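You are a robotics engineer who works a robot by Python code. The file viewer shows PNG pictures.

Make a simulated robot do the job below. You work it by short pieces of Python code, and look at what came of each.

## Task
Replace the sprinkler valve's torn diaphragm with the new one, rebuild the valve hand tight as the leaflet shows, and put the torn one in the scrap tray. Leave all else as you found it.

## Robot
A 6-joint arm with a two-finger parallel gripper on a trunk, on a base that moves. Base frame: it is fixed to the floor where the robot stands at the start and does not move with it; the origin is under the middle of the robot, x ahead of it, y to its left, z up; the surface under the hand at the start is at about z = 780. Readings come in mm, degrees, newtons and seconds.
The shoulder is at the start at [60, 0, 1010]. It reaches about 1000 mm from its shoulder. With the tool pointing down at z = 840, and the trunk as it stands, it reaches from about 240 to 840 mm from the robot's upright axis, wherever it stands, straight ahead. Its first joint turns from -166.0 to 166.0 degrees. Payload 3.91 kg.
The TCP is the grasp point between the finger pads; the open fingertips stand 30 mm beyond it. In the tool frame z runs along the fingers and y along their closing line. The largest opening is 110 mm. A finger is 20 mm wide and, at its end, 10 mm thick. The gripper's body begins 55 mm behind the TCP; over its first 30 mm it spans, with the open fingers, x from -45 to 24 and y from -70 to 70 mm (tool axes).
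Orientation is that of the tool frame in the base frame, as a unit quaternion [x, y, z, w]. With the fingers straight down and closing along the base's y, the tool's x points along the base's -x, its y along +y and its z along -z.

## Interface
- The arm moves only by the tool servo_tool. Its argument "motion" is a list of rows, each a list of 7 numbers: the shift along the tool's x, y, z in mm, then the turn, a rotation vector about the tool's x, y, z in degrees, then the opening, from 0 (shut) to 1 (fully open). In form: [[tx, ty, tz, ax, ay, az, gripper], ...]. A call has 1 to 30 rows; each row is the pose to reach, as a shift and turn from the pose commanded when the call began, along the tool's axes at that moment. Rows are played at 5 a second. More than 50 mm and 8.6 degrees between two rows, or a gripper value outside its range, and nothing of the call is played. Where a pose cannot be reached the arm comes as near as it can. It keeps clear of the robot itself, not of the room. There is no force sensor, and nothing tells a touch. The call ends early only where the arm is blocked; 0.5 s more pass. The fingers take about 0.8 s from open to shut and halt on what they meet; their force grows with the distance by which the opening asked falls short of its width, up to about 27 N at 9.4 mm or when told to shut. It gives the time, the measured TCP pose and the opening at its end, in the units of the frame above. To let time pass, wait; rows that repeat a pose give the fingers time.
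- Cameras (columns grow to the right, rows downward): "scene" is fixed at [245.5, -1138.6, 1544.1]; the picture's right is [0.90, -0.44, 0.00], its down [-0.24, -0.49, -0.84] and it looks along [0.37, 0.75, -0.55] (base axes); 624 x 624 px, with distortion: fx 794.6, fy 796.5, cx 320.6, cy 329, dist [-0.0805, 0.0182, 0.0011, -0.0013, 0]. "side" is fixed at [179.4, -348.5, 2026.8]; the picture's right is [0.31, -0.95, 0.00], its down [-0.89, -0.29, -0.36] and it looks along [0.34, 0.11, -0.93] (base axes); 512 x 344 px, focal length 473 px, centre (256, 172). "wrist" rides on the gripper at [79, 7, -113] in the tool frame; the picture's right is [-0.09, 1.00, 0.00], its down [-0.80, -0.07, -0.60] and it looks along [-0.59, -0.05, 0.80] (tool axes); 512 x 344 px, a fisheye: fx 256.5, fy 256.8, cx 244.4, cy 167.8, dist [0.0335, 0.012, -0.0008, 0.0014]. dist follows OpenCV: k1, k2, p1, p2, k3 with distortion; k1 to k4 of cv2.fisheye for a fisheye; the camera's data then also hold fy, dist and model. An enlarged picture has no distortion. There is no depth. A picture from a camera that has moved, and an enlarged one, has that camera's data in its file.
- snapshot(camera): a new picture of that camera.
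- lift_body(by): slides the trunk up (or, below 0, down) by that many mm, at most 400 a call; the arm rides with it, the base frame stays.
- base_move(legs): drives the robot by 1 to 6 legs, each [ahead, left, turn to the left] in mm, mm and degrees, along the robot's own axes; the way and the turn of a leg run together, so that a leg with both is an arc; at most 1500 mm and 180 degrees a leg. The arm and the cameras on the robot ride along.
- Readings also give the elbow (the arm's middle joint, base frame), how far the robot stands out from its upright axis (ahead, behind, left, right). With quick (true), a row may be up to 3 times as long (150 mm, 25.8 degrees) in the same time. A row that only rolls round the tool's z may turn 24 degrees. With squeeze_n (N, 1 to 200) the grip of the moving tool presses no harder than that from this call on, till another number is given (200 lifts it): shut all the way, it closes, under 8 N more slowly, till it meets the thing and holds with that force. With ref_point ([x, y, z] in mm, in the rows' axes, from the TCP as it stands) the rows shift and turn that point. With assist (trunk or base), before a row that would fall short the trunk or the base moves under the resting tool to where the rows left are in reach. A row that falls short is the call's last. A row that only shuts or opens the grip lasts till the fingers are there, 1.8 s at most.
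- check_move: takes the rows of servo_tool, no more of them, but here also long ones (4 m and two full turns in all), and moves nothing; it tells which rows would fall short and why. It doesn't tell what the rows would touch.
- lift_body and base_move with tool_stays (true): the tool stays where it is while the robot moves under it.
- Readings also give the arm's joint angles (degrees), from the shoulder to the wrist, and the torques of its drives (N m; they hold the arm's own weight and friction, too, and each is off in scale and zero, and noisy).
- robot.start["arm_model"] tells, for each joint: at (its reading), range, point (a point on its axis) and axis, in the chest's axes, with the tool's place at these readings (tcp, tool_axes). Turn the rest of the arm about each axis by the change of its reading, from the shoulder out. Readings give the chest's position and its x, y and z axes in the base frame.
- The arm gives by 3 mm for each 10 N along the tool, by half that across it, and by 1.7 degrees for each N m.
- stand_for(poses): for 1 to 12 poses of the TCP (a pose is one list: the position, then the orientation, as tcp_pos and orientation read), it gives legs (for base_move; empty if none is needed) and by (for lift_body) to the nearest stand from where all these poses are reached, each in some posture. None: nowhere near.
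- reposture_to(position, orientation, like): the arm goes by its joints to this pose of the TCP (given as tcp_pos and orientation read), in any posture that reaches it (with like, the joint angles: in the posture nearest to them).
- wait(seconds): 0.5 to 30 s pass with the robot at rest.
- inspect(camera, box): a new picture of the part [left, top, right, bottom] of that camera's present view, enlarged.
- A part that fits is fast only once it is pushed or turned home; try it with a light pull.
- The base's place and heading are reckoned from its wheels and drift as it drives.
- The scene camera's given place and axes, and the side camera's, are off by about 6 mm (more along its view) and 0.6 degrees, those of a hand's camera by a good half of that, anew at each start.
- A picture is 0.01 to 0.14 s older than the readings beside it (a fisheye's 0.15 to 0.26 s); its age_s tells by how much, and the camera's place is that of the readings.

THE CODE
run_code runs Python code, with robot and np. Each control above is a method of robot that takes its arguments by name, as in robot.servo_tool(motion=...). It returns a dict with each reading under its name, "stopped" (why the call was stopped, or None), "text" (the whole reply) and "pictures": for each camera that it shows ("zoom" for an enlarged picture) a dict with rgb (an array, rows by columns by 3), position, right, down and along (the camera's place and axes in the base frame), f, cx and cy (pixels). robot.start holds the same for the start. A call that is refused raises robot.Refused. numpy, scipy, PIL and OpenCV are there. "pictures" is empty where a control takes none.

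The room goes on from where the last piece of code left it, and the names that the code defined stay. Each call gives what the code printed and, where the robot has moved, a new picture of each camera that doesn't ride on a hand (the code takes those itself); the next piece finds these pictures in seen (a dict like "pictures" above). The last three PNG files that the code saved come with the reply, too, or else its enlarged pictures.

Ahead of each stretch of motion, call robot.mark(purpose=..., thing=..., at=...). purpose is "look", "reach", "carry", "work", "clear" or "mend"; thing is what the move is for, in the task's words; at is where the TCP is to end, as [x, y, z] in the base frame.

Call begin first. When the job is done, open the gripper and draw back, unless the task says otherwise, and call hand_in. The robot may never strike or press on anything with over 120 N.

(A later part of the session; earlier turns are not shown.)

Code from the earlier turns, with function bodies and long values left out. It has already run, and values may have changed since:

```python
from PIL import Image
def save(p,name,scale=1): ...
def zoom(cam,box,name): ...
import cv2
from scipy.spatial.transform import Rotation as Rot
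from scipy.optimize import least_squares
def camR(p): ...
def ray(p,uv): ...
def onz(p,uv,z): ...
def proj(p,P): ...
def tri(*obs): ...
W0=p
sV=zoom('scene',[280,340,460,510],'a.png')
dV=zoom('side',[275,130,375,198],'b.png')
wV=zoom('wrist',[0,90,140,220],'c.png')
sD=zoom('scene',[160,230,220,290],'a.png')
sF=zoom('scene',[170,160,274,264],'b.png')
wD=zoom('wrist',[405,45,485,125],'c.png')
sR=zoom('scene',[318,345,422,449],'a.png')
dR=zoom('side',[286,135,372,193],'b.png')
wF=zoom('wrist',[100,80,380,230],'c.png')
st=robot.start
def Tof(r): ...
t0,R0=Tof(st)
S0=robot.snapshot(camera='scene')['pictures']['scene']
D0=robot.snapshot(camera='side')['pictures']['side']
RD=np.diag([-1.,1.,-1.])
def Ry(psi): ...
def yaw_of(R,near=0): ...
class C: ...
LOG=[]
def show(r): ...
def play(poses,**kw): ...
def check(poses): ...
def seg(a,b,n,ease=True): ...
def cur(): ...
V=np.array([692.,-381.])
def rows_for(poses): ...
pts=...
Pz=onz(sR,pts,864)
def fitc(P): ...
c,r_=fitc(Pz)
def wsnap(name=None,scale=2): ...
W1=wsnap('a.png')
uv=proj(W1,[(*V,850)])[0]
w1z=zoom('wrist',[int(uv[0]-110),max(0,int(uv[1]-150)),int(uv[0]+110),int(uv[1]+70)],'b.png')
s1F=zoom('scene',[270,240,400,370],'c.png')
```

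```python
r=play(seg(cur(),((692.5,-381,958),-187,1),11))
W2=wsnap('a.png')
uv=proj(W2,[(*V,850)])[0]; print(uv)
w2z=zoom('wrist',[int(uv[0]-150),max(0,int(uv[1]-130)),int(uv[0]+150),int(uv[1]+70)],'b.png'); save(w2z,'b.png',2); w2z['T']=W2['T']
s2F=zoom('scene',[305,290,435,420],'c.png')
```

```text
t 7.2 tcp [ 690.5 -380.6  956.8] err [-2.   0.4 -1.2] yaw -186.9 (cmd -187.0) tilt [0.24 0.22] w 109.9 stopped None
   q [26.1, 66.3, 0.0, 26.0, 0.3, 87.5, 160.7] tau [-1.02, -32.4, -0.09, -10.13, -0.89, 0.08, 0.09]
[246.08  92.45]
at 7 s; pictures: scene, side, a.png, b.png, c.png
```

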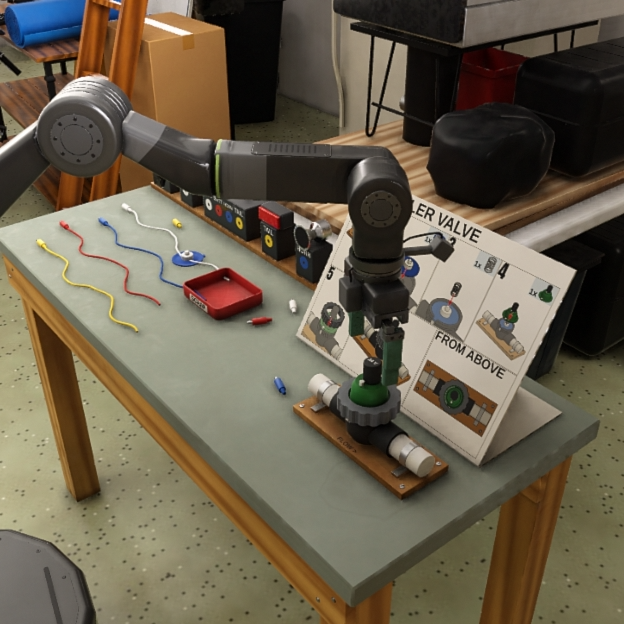

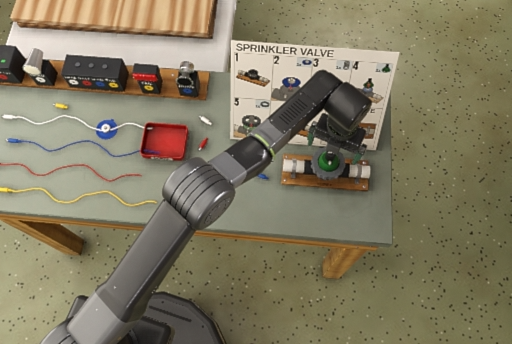

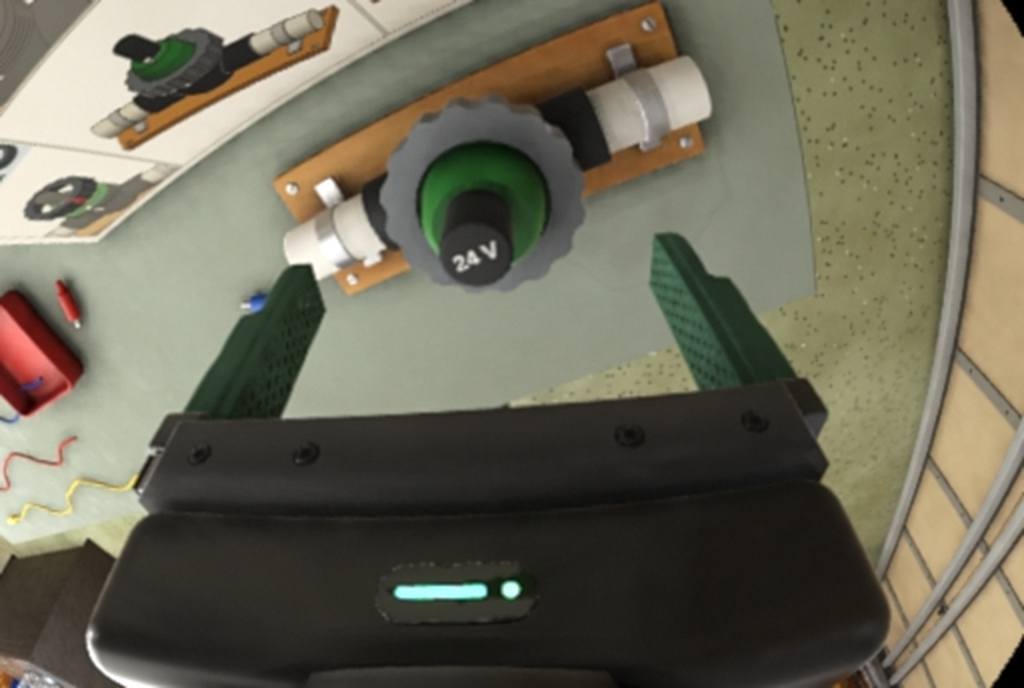

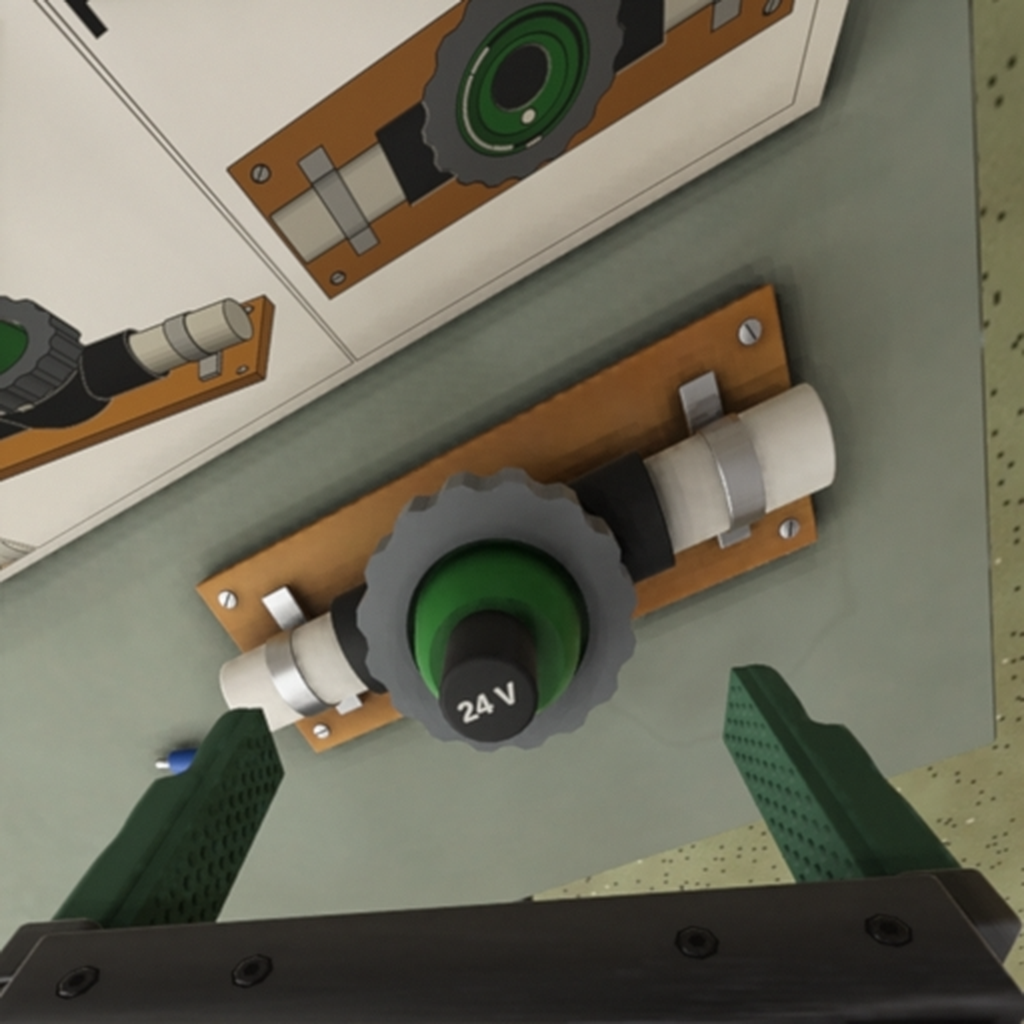

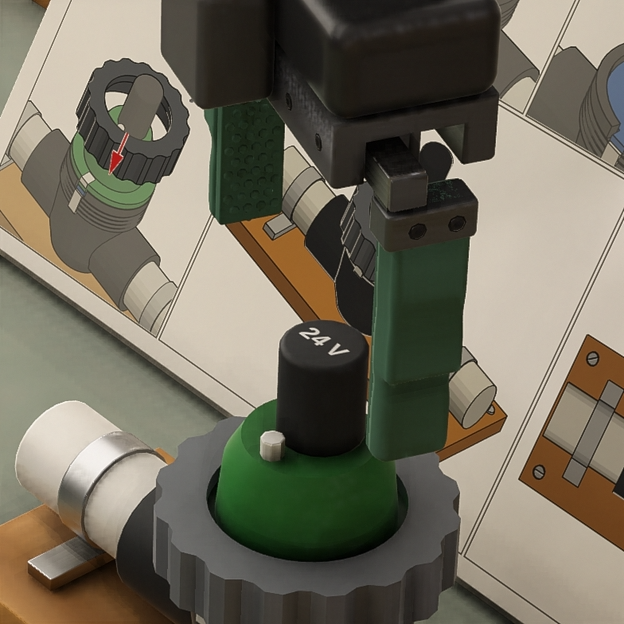

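```python
for q in (wV,wD,wF,W0): q['T']=(t0,R0)
for q in (sV,sD,sF,sR,s1F,s2F,S0): q['cam']='scene'
for q in (dV,dR,D0): q['cam']='side'
sF['T']=(t0,R0); s1F['T']=W1['T']; s2F['T']=W2['T']
h=lambda u,v,s=2:((u+.5)/s-.5,(v+.5)/s-.5)
OBS=[]
def add(p,s=1,sig=1.0,**kw):
    for k,uv in kw.items(): OBS.append((p,k,np.array(h(*uv,s)),sig))
add(sV,NL=(75,243),NR=(422,522),FR=(549,444),sol=(319,91),bleed=(282,160),cNL=(46,245),cNR=(420,548),cFR=(582,451),lTL=(513,103),lBL=(474,185))
add(dV,NL=(55,253),NR=(455,285),FR=(457,167),FL=(64,135),sol=(289,112),bleed=(281,164),lBL=(263,19),lBR=(490,37),cFL=(48,120),cFR=(473,153))
add(wV,NL=(391,162),FL=(459,253),NR=(130,256),sol=(140,388),cNL=(402,138),cFL=(485,259))
add(w1z,2,0.6,FL=(277,243),NL=(100,424),NR=(507,874),sol=(479,826),cFL=(281,181),cNL=(56,418),cNR=(501,898),lBL=(726,418),lTL=(862,389),lBR=(897,737))
add(w2z,2,0.6,FL=(227,600),NL=(321,731),FR=(750,331),NR=(789,528),sol=(488,702),cFL=(196,588),cFR=(772,284),cNR=(816,540),cNL=(317,752),lTL=(261,173),lBL=(338,278))
add(sD,1,2,stud=(280,222),tab=(468,263)); add(wD,1,1.5,stud=(240,287),tab=(165,361))
FIX=[(wF,(10,-55,30),h(236,441),3),(wF,(-10,-55,30),h(262,520),3),(wF,(10,55,30),h(808,393),3),(wF,(-10,55,30),h(798,470),3),
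     (sF,(10,55,30),(208,413),3),(sF,(-10,55,30),(276,401),3),(sF,(10,-65,30),(358,600),3),(sF,(-10,-65,30),(434,586),3),
     (s2F,(-10,65,30),(378,462),3),(s2F,(10,65,30),(447,451),3),(s2F,(-10,-55,30),(219,224),3),(s2F,(10,-55,30),(283,213),3)]
CAL={'scene':np.zeros(6),'side':np.zeros(6),'wrist':np.zeros(6)}
def cor(p,cal=None):
    cal=cal or CAL; k=p.get('cam','wrist'); c=cal[k]; M=camR(p)
    M2=Rot.from_rotvec(c[3:],degrees=True).as_matrix()@M
    q=dict(p); q['position']=np.array(p['position'])+M.T@c[:3]; q['right'],q['down'],q['along']=M2; return q
def bundle():
    names=sorted({o[1] for o in OBS}); 
    X0=np.array([tri(*[(o[0],o[2]) for o in OBS if o[1]==n])[0] for n in names])
    views=[]
    for o in OBS:
        if 'cam' not in o[0]:
            key=tuple(o[0]['position'])
            if key not in views: views.append(key)
    def unpack(x): return {'scene':x[:6],'side':x[6:12],'wrist':x[12:18]},x[18:18+6*len(views)].reshape(-1,6),x[18+6*len(views):].reshape(-1,3)
    def res(x):
        cal,dv,X=unpack(x); out=[]; cache={}
        for p_,n,uv,sig in OBS:
            if id(p_) not in cache:
                c2=dict(cal)
                if 'cam' not in p_: c2['wrist']=cal['wrist']+dv[views.index(tuple(p_['position']))]
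                cache[id(p_)]=cor(p_,c2)
            out+=list((proj(cache[id(p_)],X[names.index(n)])[0]-uv)/sig)
        for p_,pt,uv,sig in FIX:
            t,R=p_['T']; out+=list((proj(cor(p_,cal),t+R@np.array(pt,float))[0]-uv)/sig)
        out+=list(x[:6]/[4,4,7,.45,.45,.45])+list(x[6:12]/[4,4,7,.45,.45,.45])+list(x[12:18]/[2.5,2.5,3.5,.3,.3,.3])+list((dv/[.3,.3,.3,.1,.1,.1]).ravel())
        return np.array(out)
    s=least_squares(res,np.r_[np.zeros(18+6*len(views)),X0.ravel()],loss='soft_l1')
    cal,dv,X=unpack(s.x); cov=np.linalg.inv(s.jac.T@s.jac); sd=np.sqrt(np.diag(cov))
    print('rms',np.sqrt(np.mean(s.fun**2)),'max',np.abs(s.fun).max()); print(cal); print('sd wrist',sd[12:18]); print(dv)
    PT=dict(zip(names,X)); SD=sd[18+6*len(views):].reshape(-1,3)
    for n,x_,e in zip(names,X,SD): print(n,x_,e)
    return cal,PT,s
CAL,PT,s=bundle()
print('centre of screws',np.mean([PT[k] for k in('NL','NR','FL','FR')],0),np.mean([PT[k] for k in('cNL','cNR','cFL','cFR')],0))
d=PT['FL']+PT['NL']-PT['FR']-PT['NR']; print('board dir',np.degrees(np.arctan2(d[1],d[0]))-90)
print(s.fun[2*len(OBS):2*len(OBS)+24])
```

```text
rms 0.7222126954616579 max 4.510071771383252
{'scene': array([ 0.59, -1.47, -1.73,  0.08,  0.06, -0.01]), 'side': array([-0.69,  1.16, -3.27,  0.04,  0.2 , -0.62]), 'wrist': array([ 1.51, -1.08, -1.3 , -0.03, -0.01, -0.29])}
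sd wrist [0.65 0.64 0.76 0.12 0.12 0.12]
[[-0.06  0.03 -0.   -0.    0.03 -0.02]
 [ 0.33 -0.11 -0.11 -0.04 -0.07 -0.1 ]
 [ 0.04  0.09  0.1   0.05 -0.04  0.08]]
FL [ 698.84 -263.8   792.83] [0.51 0.54 1.04]
FR [ 747.35 -478.06  791.97] [0.64 0.76 1.01]
NL [ 630.58 -279.18  792.08] [0.46 0.52 0.86]
NR [ 679.33 -493.21  791.72] [0.63 0.71 0.9 ]
bleed [ 675.26 -381.45  892.1 ] [0.63 0.75 0.93]
cFL [ 706.05 -252.27  790.23] [0.52 0.57 1.18]
cFR [ 758.66 -485.41  790.  ] [0.67 0.8  1.05]
cNL [ 619.28 -271.73  789.3 ] [0.54 0.58 0.97]
cNR [ 672.25 -504.16  790.76] [0.67 0.76 0.93]
lBL [ 787.75 -352.15  821.75] [0.55 0.62 0.94]
lBR [ 815.29 -474.83  821.84] [0.87 1.06 1.51]
lTL [ 807.34 -347.8   856.4 ] [0.56 0.62 0.89]
sol [ 692.68 -377.5   917.67] [0.42 0.51 0.65]
stud [623.81 260.76 801.46] [1.64 4.21 3.16]
tab [660.69 260.48 784.01] [1.75 3.9  3.09]
centre of screws [ 689.03 -378.56  792.15] [ 689.06 -378.39  790.07]
board dir 12.793917910635429
[-0.77 -0.74 -0.22  0.23 -1.18 -0.89 -1.21  1.46 -0.2   0.22  0.23 -0.42  0.95  0.05  0.13 -0.65  0.21  0.39  0.09 -0.92  0.16  0.72  0.02  0.21]
at 7 s; pictures: none, as the robot has not moved
```

```python
def circ(c,r,z,n=72,a0=0,a1=360): 
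    a=np.radians(np.linspace(a0,a1,n)); return np.c_[c[0]+r*np.cos(a),c[1]+r*np.sin(a),np.full(n,z)]
def overlay(p,curves,name,scale=2,crop=None,dots=True):
    im=cv2.resize(p['rgb'],None,fx=scale,fy=scale,interpolation=cv2.INTER_CUBIC); q=cor(p)
    cols=[(255,0,0),(255,255,0),(0,255,255),(255,0,255),(0,255,0),(255,128,0)]
    for i,cu in enumerate(curves):
        uv=(proj(q,cu)+.5)*scale-.5
        for u in uv:
            if np.all(np.abs(u)<5000): cv2.circle(im,(int(round(u[0]*16)),int(round(u[1]*16))),20,cols[i%6],-1,cv2.LINE_AA,4)
    if crop: im=im[crop[1]:crop[3],crop[0]:crop[2]]
    Image.fromarray(im).save(name)
def fitcircle3(obs,c0,r0,z0,fixz=False,fixr=False,fixc=False):
    def res(x):
        out=[]
        for p_,pts in obs:
            P=np.atleast_2d(onz(cor(p_),pts,x[3])); out+=list(np.hypot(P[:,0]-x[0],P[:,1]-x[1])-x[2])
        out+=[(x[3]-z0)*(100 if fixz else 1e-3),(x[2]-r0)*(100 if fixr else 1e-3),(x[0]-c0[0])*(100 if fixc else 1e-3),(x[1]-c0[1])*(100 if fixc else 1e-3)]
        return out
    s=least_squares(res,[*c0,r0,z0]); return s.x,np.sqrt(np.mean(s.fun**2))
hh=lambda L,s=2:[h(u,v,s) for u,v in L]
print(fitcircle3([(sR,[(181,290),(432,296),(305,372),(200,335),(400,347),(190,262),(421,266)]),
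  (w1z,hh([(335,720),(445,623),(546,715),(370,651),(520,655),(357,785)])),
  (w2z,hh([(408,625),(497,539),(588,625),(436,562),(562,564),(565,690),(425,682)]))],(689,-378.5),29,864))
V=np.array([689.0,-378.5])
cu=[circ(V,29,862),circ(V,45,862,17,4,364),circ(V,45,842,17,4,364)]
overlay(sR,cu,'a.png',1.5); overlay(w2z,cu,'b.png',3,(450,620,1050,1200)); overlay(w1z,cu,'c.png',3,(380,750,980,1350))
```

```text
(array([ 688.59, -378.87,   29.22,  864.06]), np.float64(0.5428592169225087))
at 7 s; pictures: a.png, b.png, c.png
```

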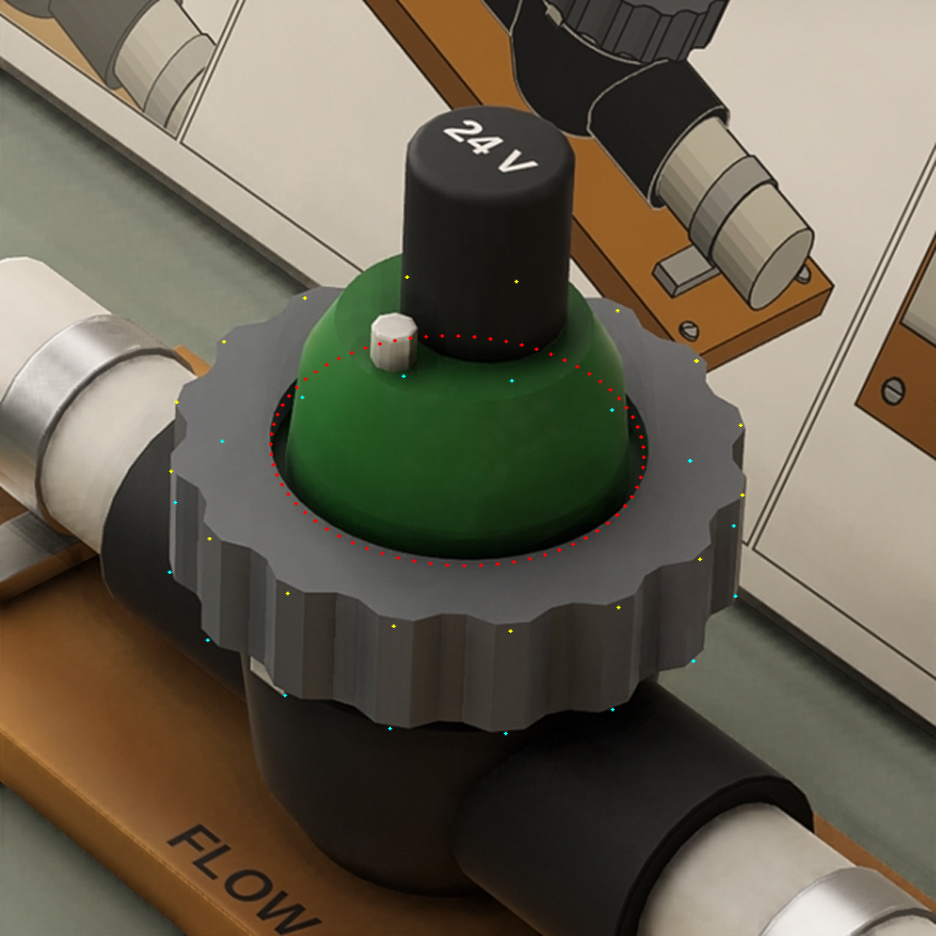

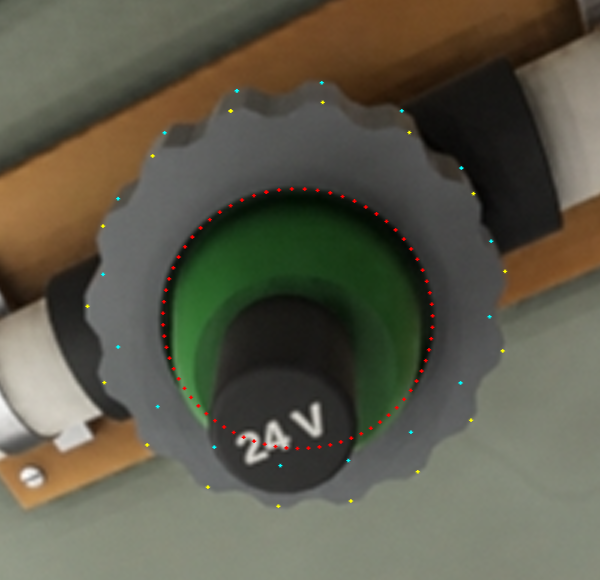

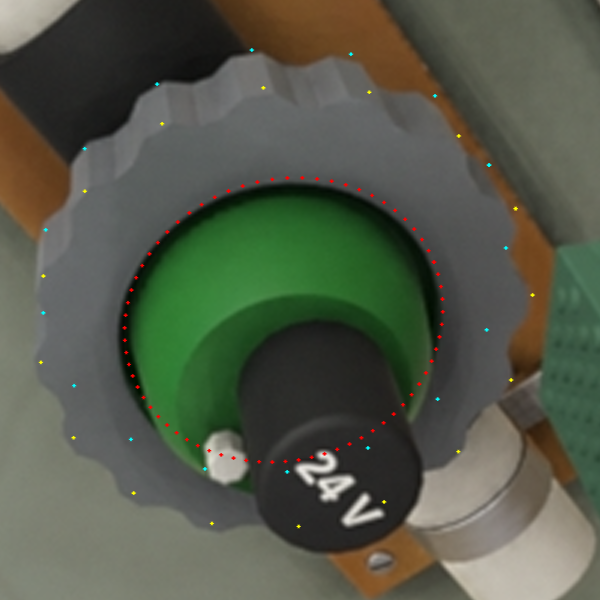

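```python
V=np.array([688.8,-378.7])
r=play(seg(cur(),((690.3,-379.2,877),-186.5,0.97),6))
W3=wsnap()
t,R=Tof(r)
if np.hypot(*(t[:2]-V))<2.0:
    r=play([(C.p,C.psi,0.0)])
W4=wsnap('a.png')
s4=zoom('scene',[305,320,435,450],'c.png'); s4['cam']='scene'
```

```text
t 8.9 tcp [ 689.5 -376.5  875.7] err [-0.8  2.7 -1.3] yaw -186.7 (cmd -186.5) tilt [0.03 0.46] w 106.8 stopped None
   q [25.9, 69.9, 0.0, 31.7, 0.4, 78.4, 160.7] tau [-0.7, -33.45, 0.11, -9.87, -0.84, 0.02, 0.08]
at 9 s; pictures: scene, side, a.png, c.png
```

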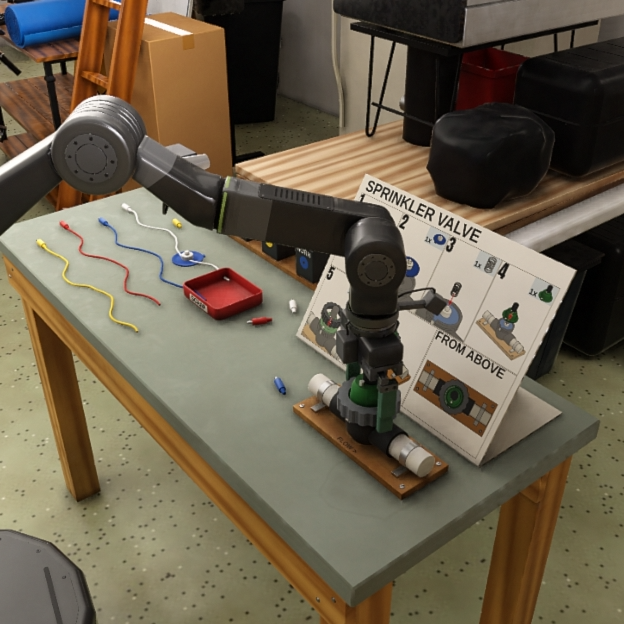

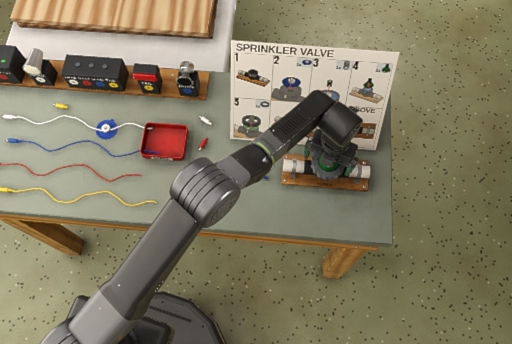

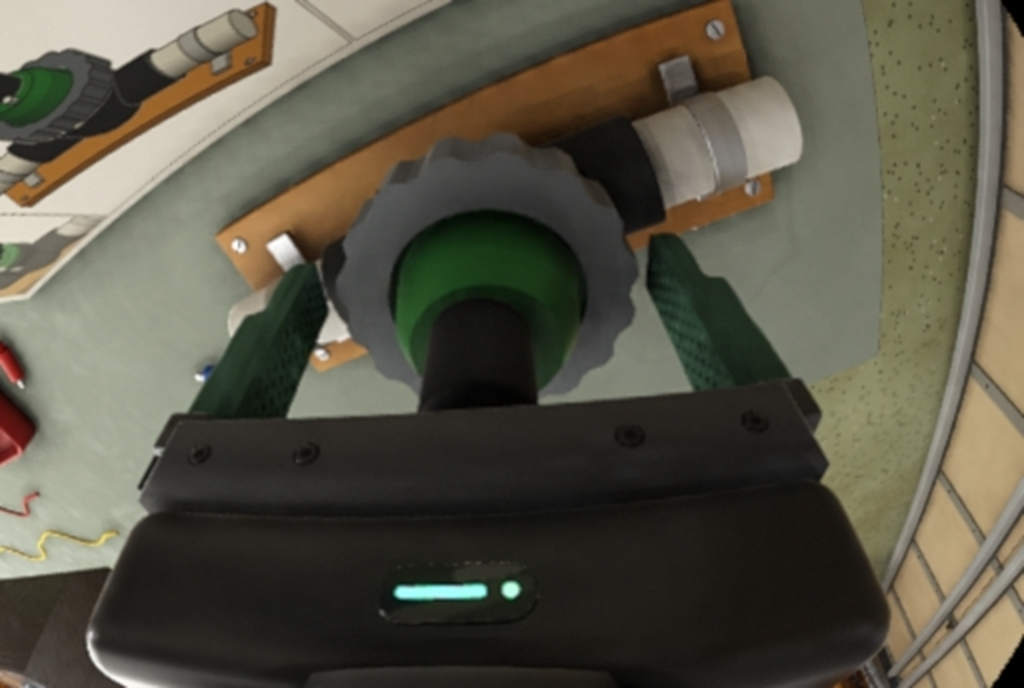

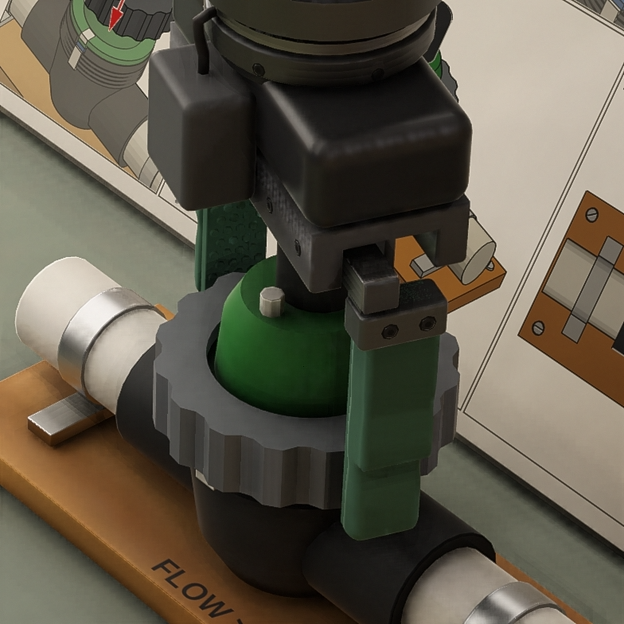

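```python
w4z=zoom('wrist',[90,0,400,220],'b.png'); w4z['T']=W4['T']
cu=[circ(V,29.2,864),circ(V,45,864,17,4,364),np.array([PT[k] for k in('NL','NR','FL','FR','cNL','cNR','cFL','cFR')])]
overlay(w4z,cu,'b.png',2)
t,R=W4['T']
fp=np.array([t+R@np.array([x,y*53.4,30]) for x in(-10,10) for y in(-1,1)]+[t+R@np.array([x,y*63.4,30]) for x in(-10,10) for y in(-1,1)])
overlay(s4,cu+[fp],'c.png',1.5)
print(robot.snapshot(camera='wrist')['text']); print(r['text'])
```

```text
taken
time: 8.9
tcp_pos: [689.5, -376.5, 875.7]
orientation: [0.998, -0.058, 0.0, -0.004]
gripper_width: 106.8
joint angles: [25.9, 69.9, 0.0, 31.7, 0.4, 78.4, 160.7]
joint torques: [-0.7, -33.45, 0.11, -9.87, -0.84, 0.02, 0.08]
elbow: [410.1, -169.0, 1203.9]
joints allow a turn about the tool's z of: [10.0, -330.0]
trunk travel left (down, up): [-425.0, 115.0]
robot x, y, heading: [0.3, 0.5, -0.1]
stands out: [792.0, 280.0, 280.0, 447.0]
chest position: [1.5, -1.5, 1009.9]
chest axes: [[1.0, 0.0, -0.0019], [0.0, 1.0, 0.0013], [0.0019, -0.0013, 1.0]]
at 9 s; pictures: b.png, c.png
```

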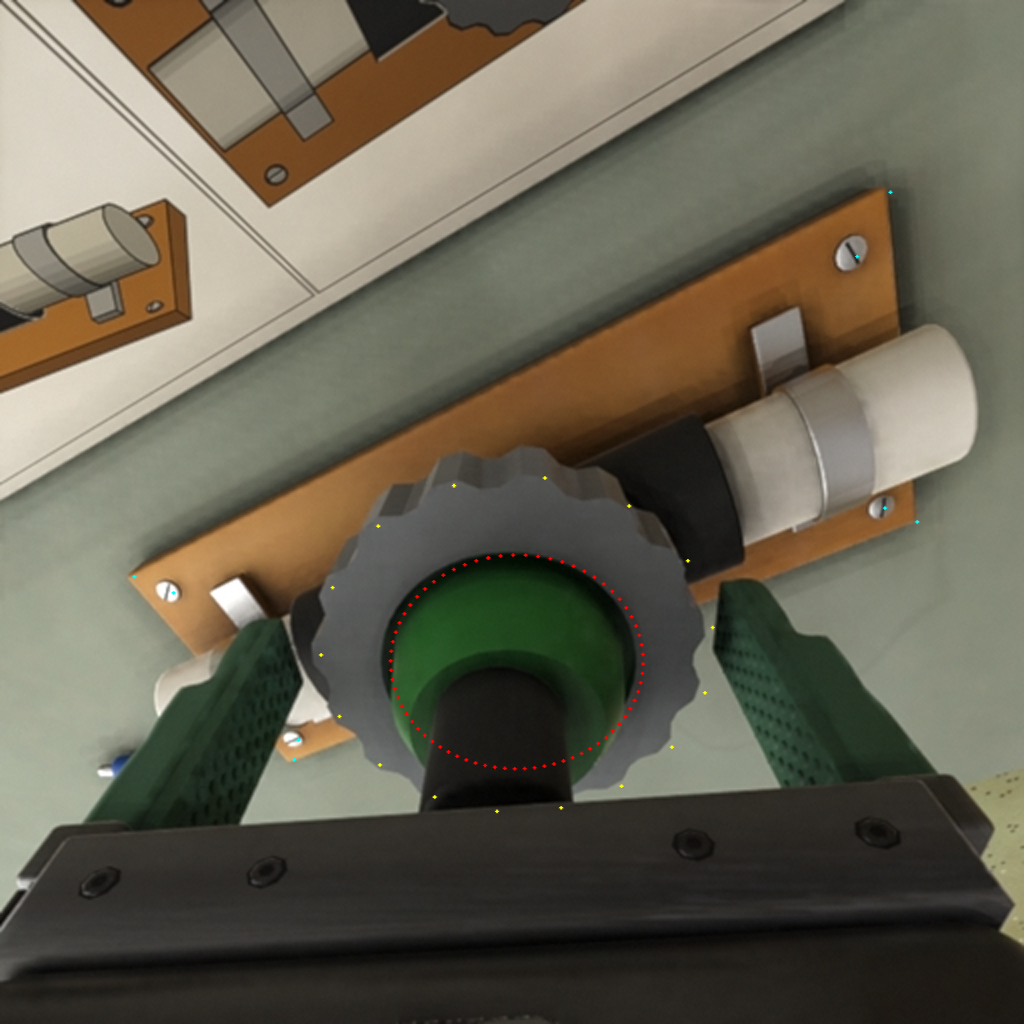

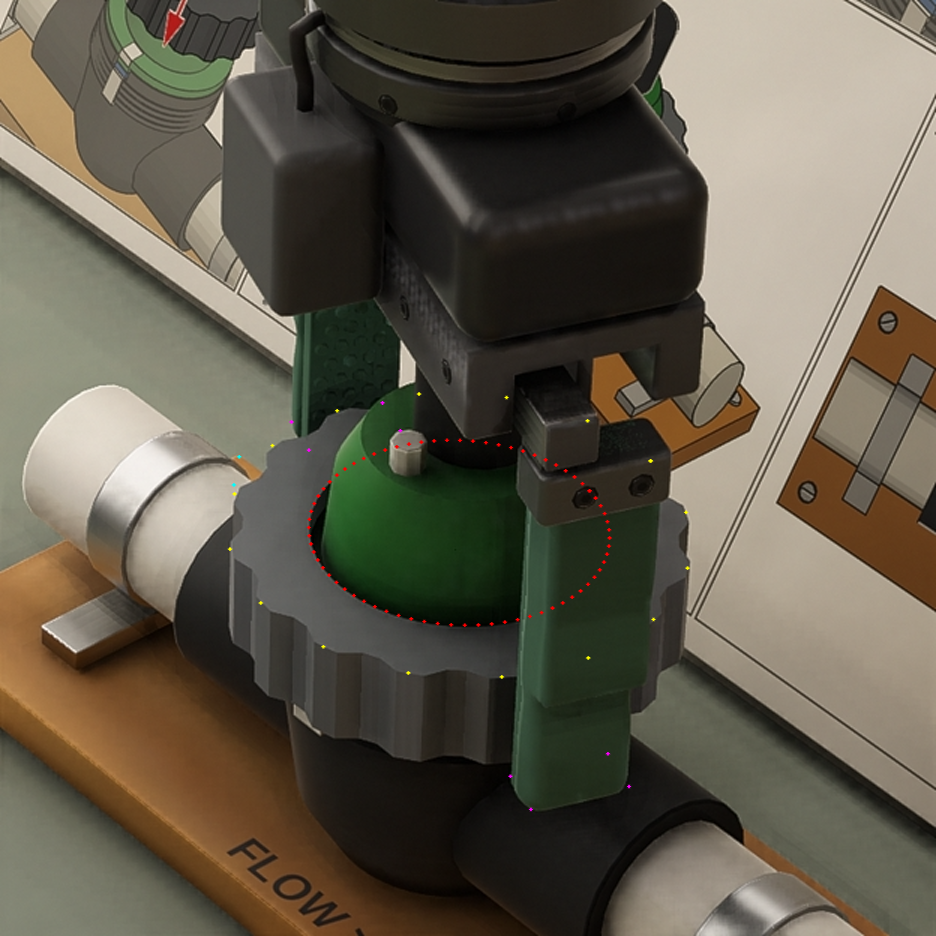

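```python
# nominal mount
ms=[(p_['T'][1].T@(np.array(p_['position'])-p_['T'][0]),camR(p_)@p_['T'][1]) for p_ in (W0,W1,W2,W4)]
MP=np.mean([m[0] for m in ms],0); MR=Rot.from_matrix([m[1] for m in ms]).mean().as_matrix(); print(MP,[m[0] for m in ms])
VIEW={}  # id -> reading pose, commanded pose
def newview(k,T,cp,cR): VIEW[k]=dict(rd=T,cmd=(np.array(cp,float),cR))
newview(0,(t0,R0),t0,R0); newview(1,W1['T'],LOG[0][0],Ry(LOG[0][1])); newview(2,W2['T'],LOG[1][0],Ry(LOG[1][1])); newview(4,W4['T'],LOG[2][0],Ry(LOG[2][1]))
for q in (wV,wD,wF,W0,sF): q['v']=0
for q in (w1z,W1,s1F): q['v']=1
for q in (w2z,W2,s2F): q['v']=2
for q in (w4z,W4,s4): q['v']=4
add(w4z,2,0.6,FL=(167,591),NL=(293,738),FR=(851,252),NR=(881,507),cFL=(128,576),cFR=(886,188),cNR=(914,520),lBL=(276,175))
FIX+=[(s4,(-10,63.4,30),h(528,809,1.5),3),(s4,(10,63.4,30),h(628,793,1.5),3)]
def wcam(p,T,cal=None):
    c=(cal or CAL)['wrist']; t,R=T
    M=Rot.from_rotvec(c[3:],degrees=True).as_matrix()@MR@R.T
    q=dict(p); q['position']=t+R@(MP+MR.T@c[:3]); q['right'],q['down'],q['along']=M; return q
def cor(p,cal=None,Ts=None):
    cal=cal or CAL
    if 'cam' not in p:
        if 'Tt' in p: T=p['Tt']
        elif 'v' in p: T=(Ts or TS)[p['v']]
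        else: T=p['T']
        return wcam(p,T,cal)
    c=cal[p['cam']]; M=camR(p); M2=Rot.from_rotvec(c[3:],degrees=True).as_matrix()@M
    q=dict(p); q['position']=np.array(p['position'])+M.T@c[:3]; q['right'],q['down'],q['along']=M2; return q
def bundle(verbose=True):
    names=sorted({o[1] for o in OBS}); vs=sorted(VIEW)
    X0=np.array([PT[n] if n in PT else tri(*[(o[0],o[2]) for o in OBS if o[1]==n])[0] for n in names])
    nv=len(vs)
    def unpack(x):
        dv=x[24:24+6*nv].reshape(-1,6)
        Ts={k:(VIEW[k]['cmd'][0]+d[:3],Rot.from_rotvec(d[3:],degrees=True).as_matrix()@VIEW[k]['cmd'][1]) for k,d in zip(vs,dv)}
        return {'scene':x[:6],'side':x[6:12],'wrist':x[12:18]},x[18:24],dv,Ts,x[24+6*nv:].reshape(-1,3)
    groups={}
    for o in OBS: groups.setdefault(id(o[0]),[]).append(o)
    def res(x):
        cal,off,dv,Ts,X=unpack(x); out=[]
        for g in groups.values():
            q=cor(g[0][0],cal,Ts); uv=proj(q,X[[names.index(o[1]) for o in g]])
            out+=list(((uv-np.array([o[2] for o in g]))/np.array([o[3] for o in g])[:,None]).ravel())
        for p_,pt,uv,sig in FIX:
            t,R=Ts[p_['v']]; out+=list((proj(cor(p_,cal,Ts),t+R@np.array(pt,float))[0]-uv)/sig)
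        for k,d in zip(vs,dv):
            t,R=Ts[k]; tr,Rr=VIEW[k]['rd']
            out+=list((t-tr)/0.9)+list(Rot.from_matrix(R@Rr.T).as_rotvec(degrees=True)/0.18)
            if k!=0: out+=list((d-off)/[.4,.4,.4,.1,.1,.12])
        z=[X[names.index(n)][2] for n in('NL','NR','FL','FR')]; out+=list((np.array(z)-np.mean(z))/0.1)
        z=[X[names.index(n)][2] for n in('cNL','cNR','cFL','cFR')]; out+=list((np.array(z)-np.mean(z))/0.3)
        out+=list(x[:6]/[4,4,7,.45,.45,.45])+list(x[6:12]/[4,4,7,.45,.45,.45])+list(x[12:18]/[2.5,2.5,3.5,.3,.3,.3])+list(off/[3,3,3,.5,.5,.5])
        return np.array(out)
    x0=np.r_[CAL['scene'],CAL['side'],CAL['wrist'],np.zeros(6+6*nv),X0.ravel()]
    s=least_squares(res,x0,loss='soft_l1',x_scale='jac')
    cal,off,dv,Ts,X=unpack(s.x); sd=np.sqrt(np.diag(np.linalg.inv(s.jac.T@s.jac)))
    P=dict(zip(names,X))
    print('rms',np.sqrt(np.mean(s.fun**2)),'max',np.abs(s.fun).max()); print(cal); print('sd wrist',sd[12:18]); print('off',off); print(dv)
    if verbose:
        for n in names: print(n,P[n])
    print('centre',np.mean([P[k] for k in('NL','NR','FL','FR')],0),np.mean([P[k] for k in('cNL','cNR','cFL','cFR')],0))
    d=P['FL']+P['NL']-P['FR']-P['NR']; print('board dir',np.degrees(np.arctan2(d[1],d[0]))-90)
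    return cal,P,Ts,off
CAL,PT,TS,OFF=bundle()
x,e=fitcircle3([(sR,[(181,290),(432,296),(305,372),(200,335),(400,347),(190,262),(421,266)]),
  (w1z,hh([(335,720),(445,623),(546,715),(370,651),(520,655),(357,785)])),
  (w2z,hh([(408,625),(497,539),(588,625),(436,562),(562,564),(565,690),(425,682)])),
  (w4z,hh([(381,660),(508,553),(636,660),(420,587),(600,585),(614,722)]))],(689,-378.5),29,864)
print(x,e); print('true tcp',TS[4][0],'ring in tool',TS[4][1].T@(np.r_[x[:2],x[3]]-TS[4][0]))
```

```text
[  79.58    6.99 -113.58] [array([  78.73,    7.87, -113.46]), array([  79.98,    7.66, -112.96]), array([  80.  ,    6.23, -113.43]), array([  79.61,    6.21, -114.49])]
rms 0.7576226265212904 max 5.601012875206322
{'scene': array([ 2.1 , -1.4 , -1.25,  0.07,  0.14,  0.06]), 'side': array([ 0.09,  1.21, -2.59,  0.07,  0.2 , -0.46]), 'wrist': array([ 2.26, -0.33, -1.24, -0.03, -0.03, -0.16])}
sd wrist [0.65 0.62 0.71 0.12 0.13 0.14]
off [-1.04  1.33 -1.05  0.35 -0.07 -0.09]
[[-0.42 -0.22  0.06  0.05  0.02 -0.02]
 [-0.58  1.2  -1.    0.35 -0.03 -0.12]
 [-1.29  1.12 -1.17  0.3  -0.16  0.22]
 [-1.15  1.89 -1.    0.43 -0.03 -0.21]]
FL [ 698.26 -264.53  792.98]
FR [ 747.26 -478.32  792.95]
NL [ 630.18 -280.1   792.95]
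NR [ 679.21 -493.69  792.95]
bleed [ 675.   -382.06  892.95]
cFL [ 705.36 -253.1   791.15]
cFR [ 758.43 -485.79  791.18]
cNL [ 618.96 -272.8   790.96]
cNR [ 672.2  -504.78  791.47]
lBL [ 787.15 -352.6   822.86]
lBR [ 814.94 -474.99  823.04]
lTL [ 806.77 -348.29  857.35]
sol [ 692.35 -378.14  918.48]
stud [622.56 259.34 802.38]
tab [659.36 259.03 785.01]
centre [ 688.73 -379.16  792.96] [ 688.74 -379.12  791.19]
board dir 12.91837016810301
[ 688.46 -379.55   29.14  865.02] 0.37867559447667903
true tcp [ 689.15 -377.31  876.  ] ring in tool [-0.42  2.38 10.96]
at 9 s; pictures: none, as the robot has not moved
```

```python
V=np.array([688.6,-379.3])
r=play([((689.7,-381.0,877),-186.5,0.88),((689.7,-381.0,877),-186.5,0.0)])
W5=wsnap('a.png')
w5z=zoom('wrist',[90,0,400,220],'b.png'); w5z['T']=W5['T']
w5z['Tt']=(C.p+OFF[:3],Rot.from_rotvec(OFF[3:],degrees=True).as_matrix()@C.R)
cu=[circ(V,29.2,865),circ(V,45,865,17,4,364),np.array([PT[k] for k in('NL','NR','FL','FR','cNL','cNR','cFL','cFR')])]
overlay(w5z,cu,'b.png',2)
```

```text
t 10.2 tcp [ 689.6 -378.1  877.1] err [-0.1  2.9  0.1] yaw -186.7 (cmd -186.5) tilt [0.01 0.23] w 88.6 stopped None
   q [26.1, 70.0, 0.0, 31.5, 0.3, 78.5, 160.5] tau [0.03, -33.06, 0.27, -9.5, -1.43, -0.67, 0.35]
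at 10 s; pictures: scene, side, a.png, b.png
```

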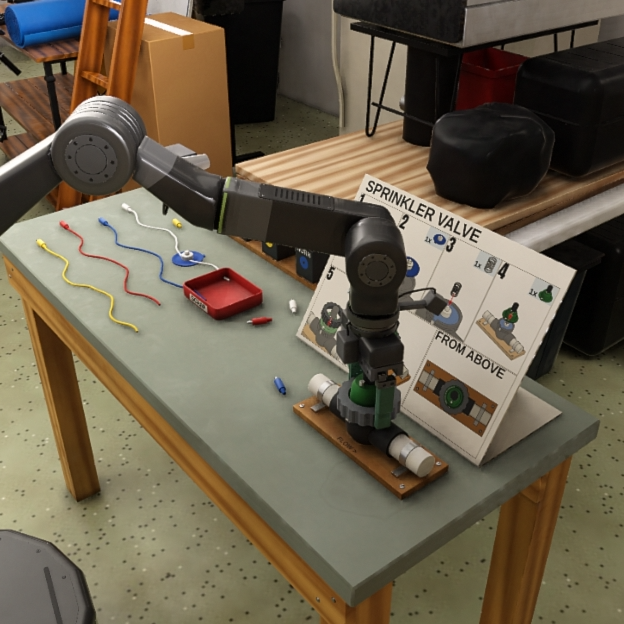

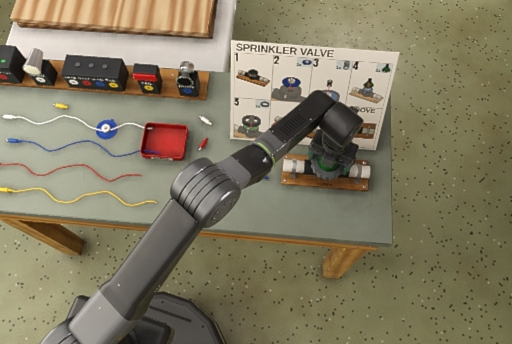

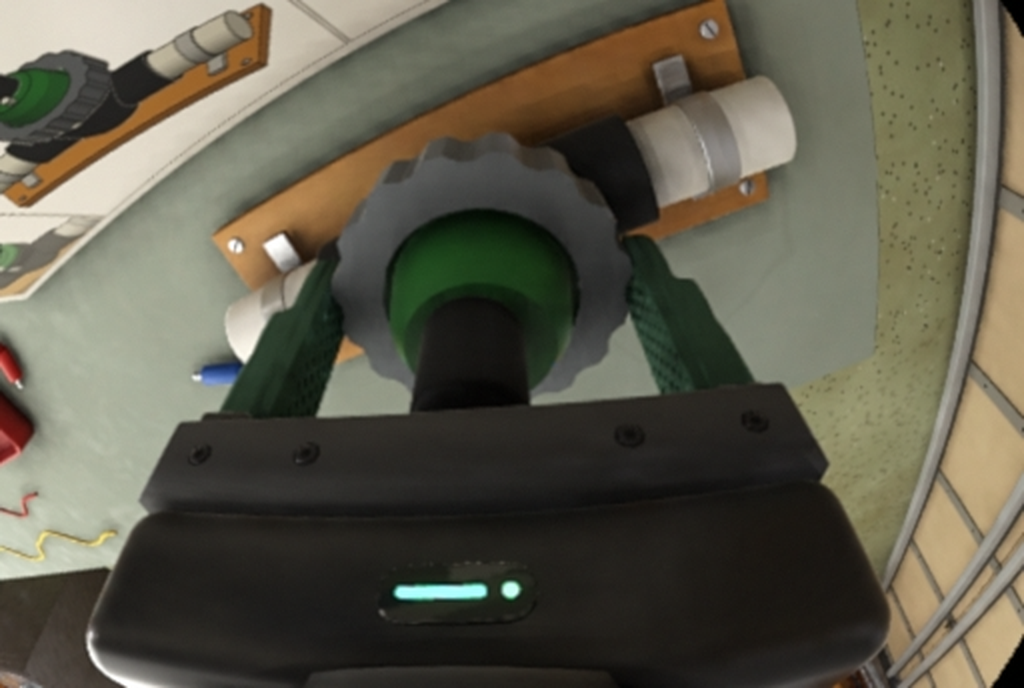

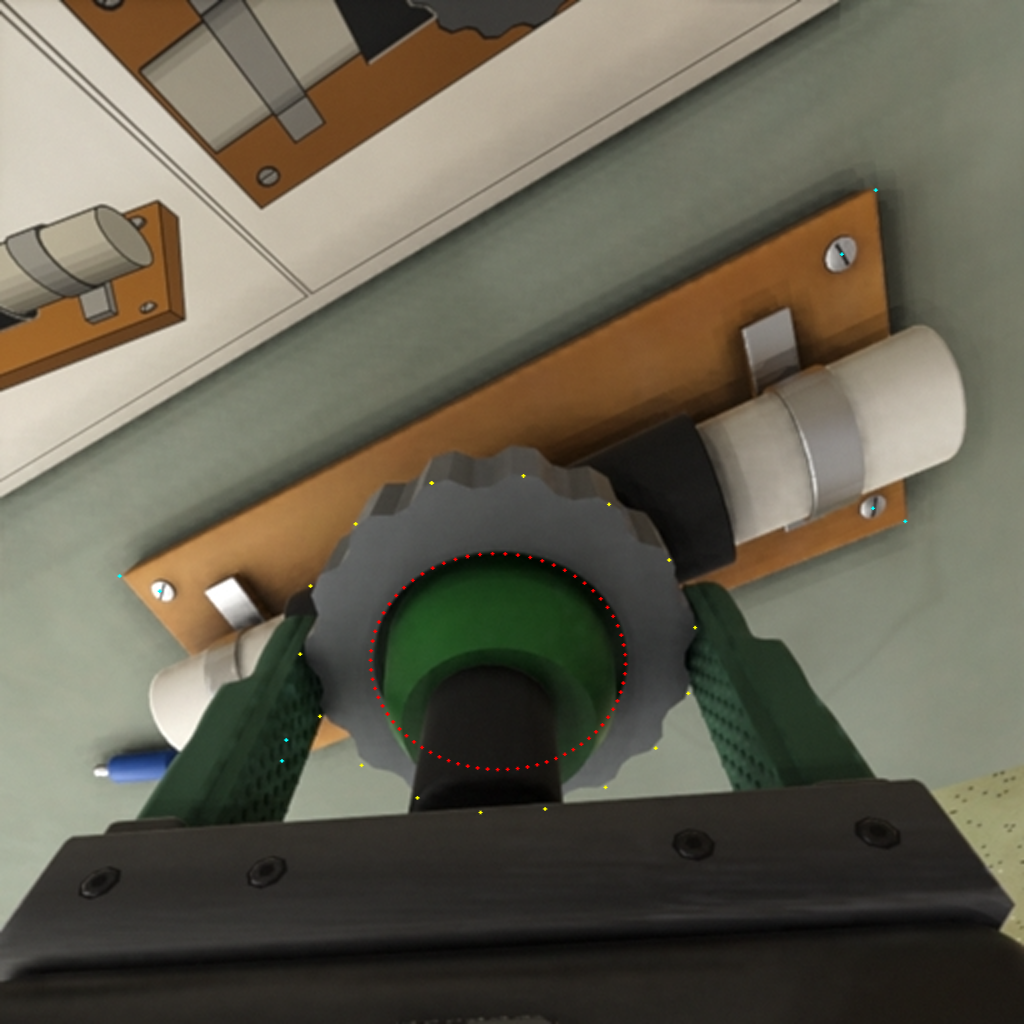

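```python
robot.mark(purpose='work',thing='valve ring (unscrew)',at=[688.6,-379.3,879])
r=play(seg(cur(),((689.7,-380.8,877.6),-126.5,0.0),9))
W6=wsnap('a.png')
s6=zoom('scene',[305,320,435,450],'c.png'); s6['cam']='scene'
overlay(s6,cu,'c.png',1.5)
```

```text
t 12.3 tcp [ 689.8 -378.4  877.5] err [ 0.1  2.4 -0.1] yaw -126.7 (cmd -126.5) tilt [-0.1   0.46] w 88.6 stopped None
   q [26.1, 70.1, 0.0, 31.1, 0.3, 78.9, 100.5] tau [0.93, -33.18, 0.26, -10.25, -0.96, 0.82, 0.04]
at 12 s; pictures: scene, side, a.png, c.png
```

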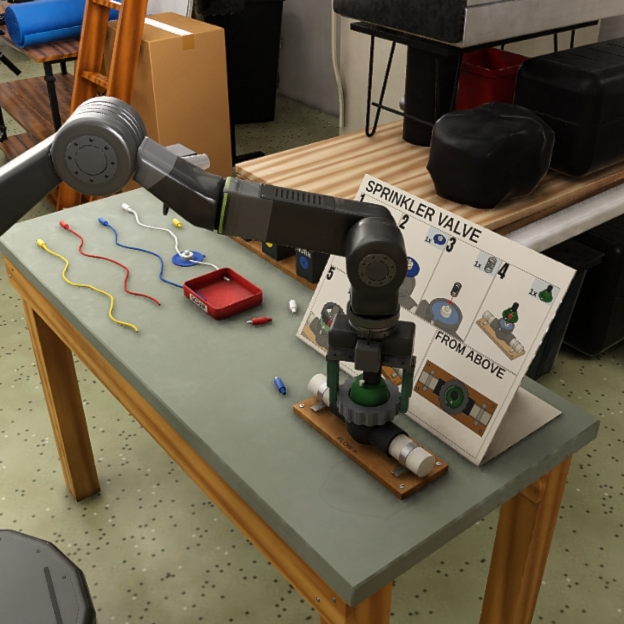

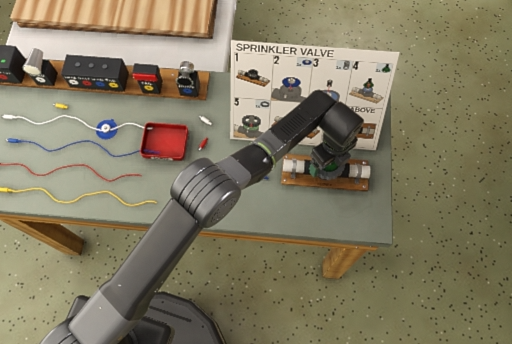

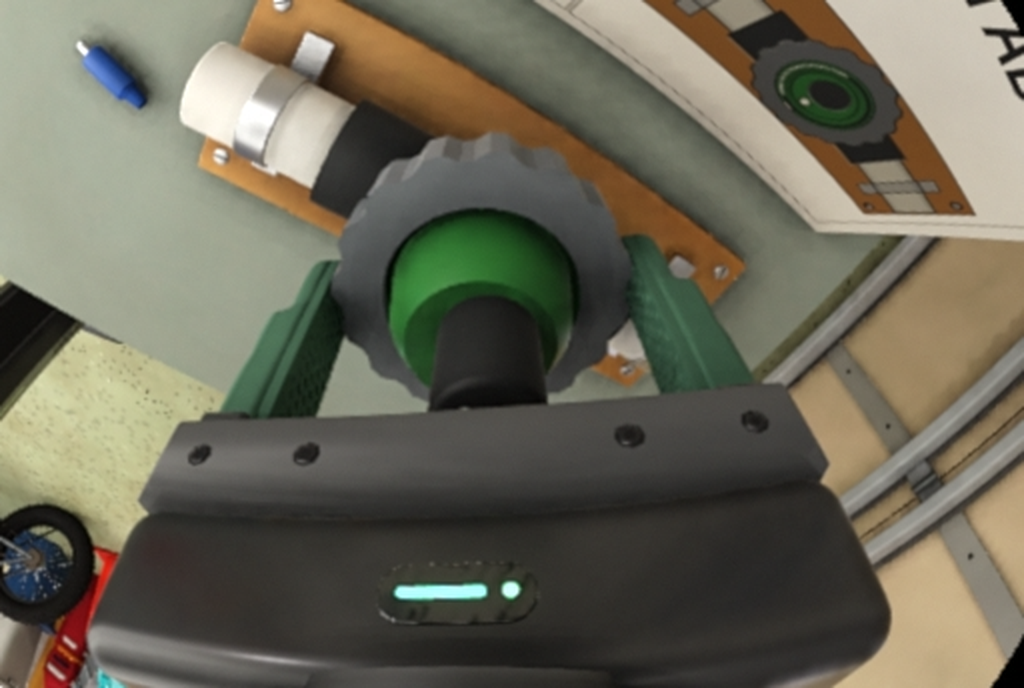

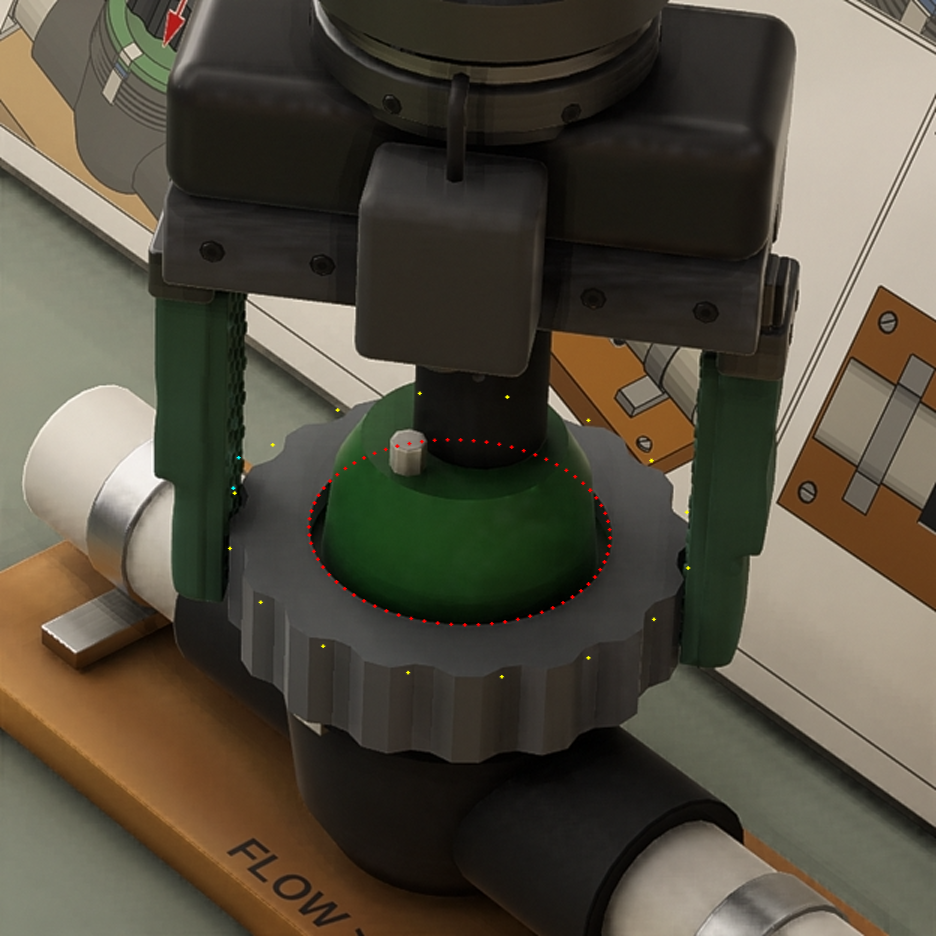

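```python
tgt=((689.7,-380.8,880.2),138.5,0.0)
try:
    r=play(seg(cur(),tgt,20))
except robot.Refused as e:
    print('refused',e)
    tgt=((689.7,-380.8,880.2),130.5,0.0)
    r=play(seg(cur(),tgt,30,ease=False))
W7=wsnap('a.png')
s7=zoom('scene',[305,320,435,450],'c.png'); s7['cam']='scene'
overlay(s7,[circ(V,29.2,865),circ(V,29.2,868)],'c.png',1.5)
```

```text
t 16.7 tcp [ 688.8 -378.2  880.1] err [-0.9  2.6 -0.1] yaw 138.7 (cmd 138.5) tilt [-0.11  0.04] w 88.6 stopped None
   q [26.0, 69.8, 0.0, 31.5, 0.0, 78.8, -164.6] tau [1.02, -33.2, -0.12, -9.16, -1.14, -0.27, 0.02]
at 17 s; pictures: scene, side, a.png, c.png
```

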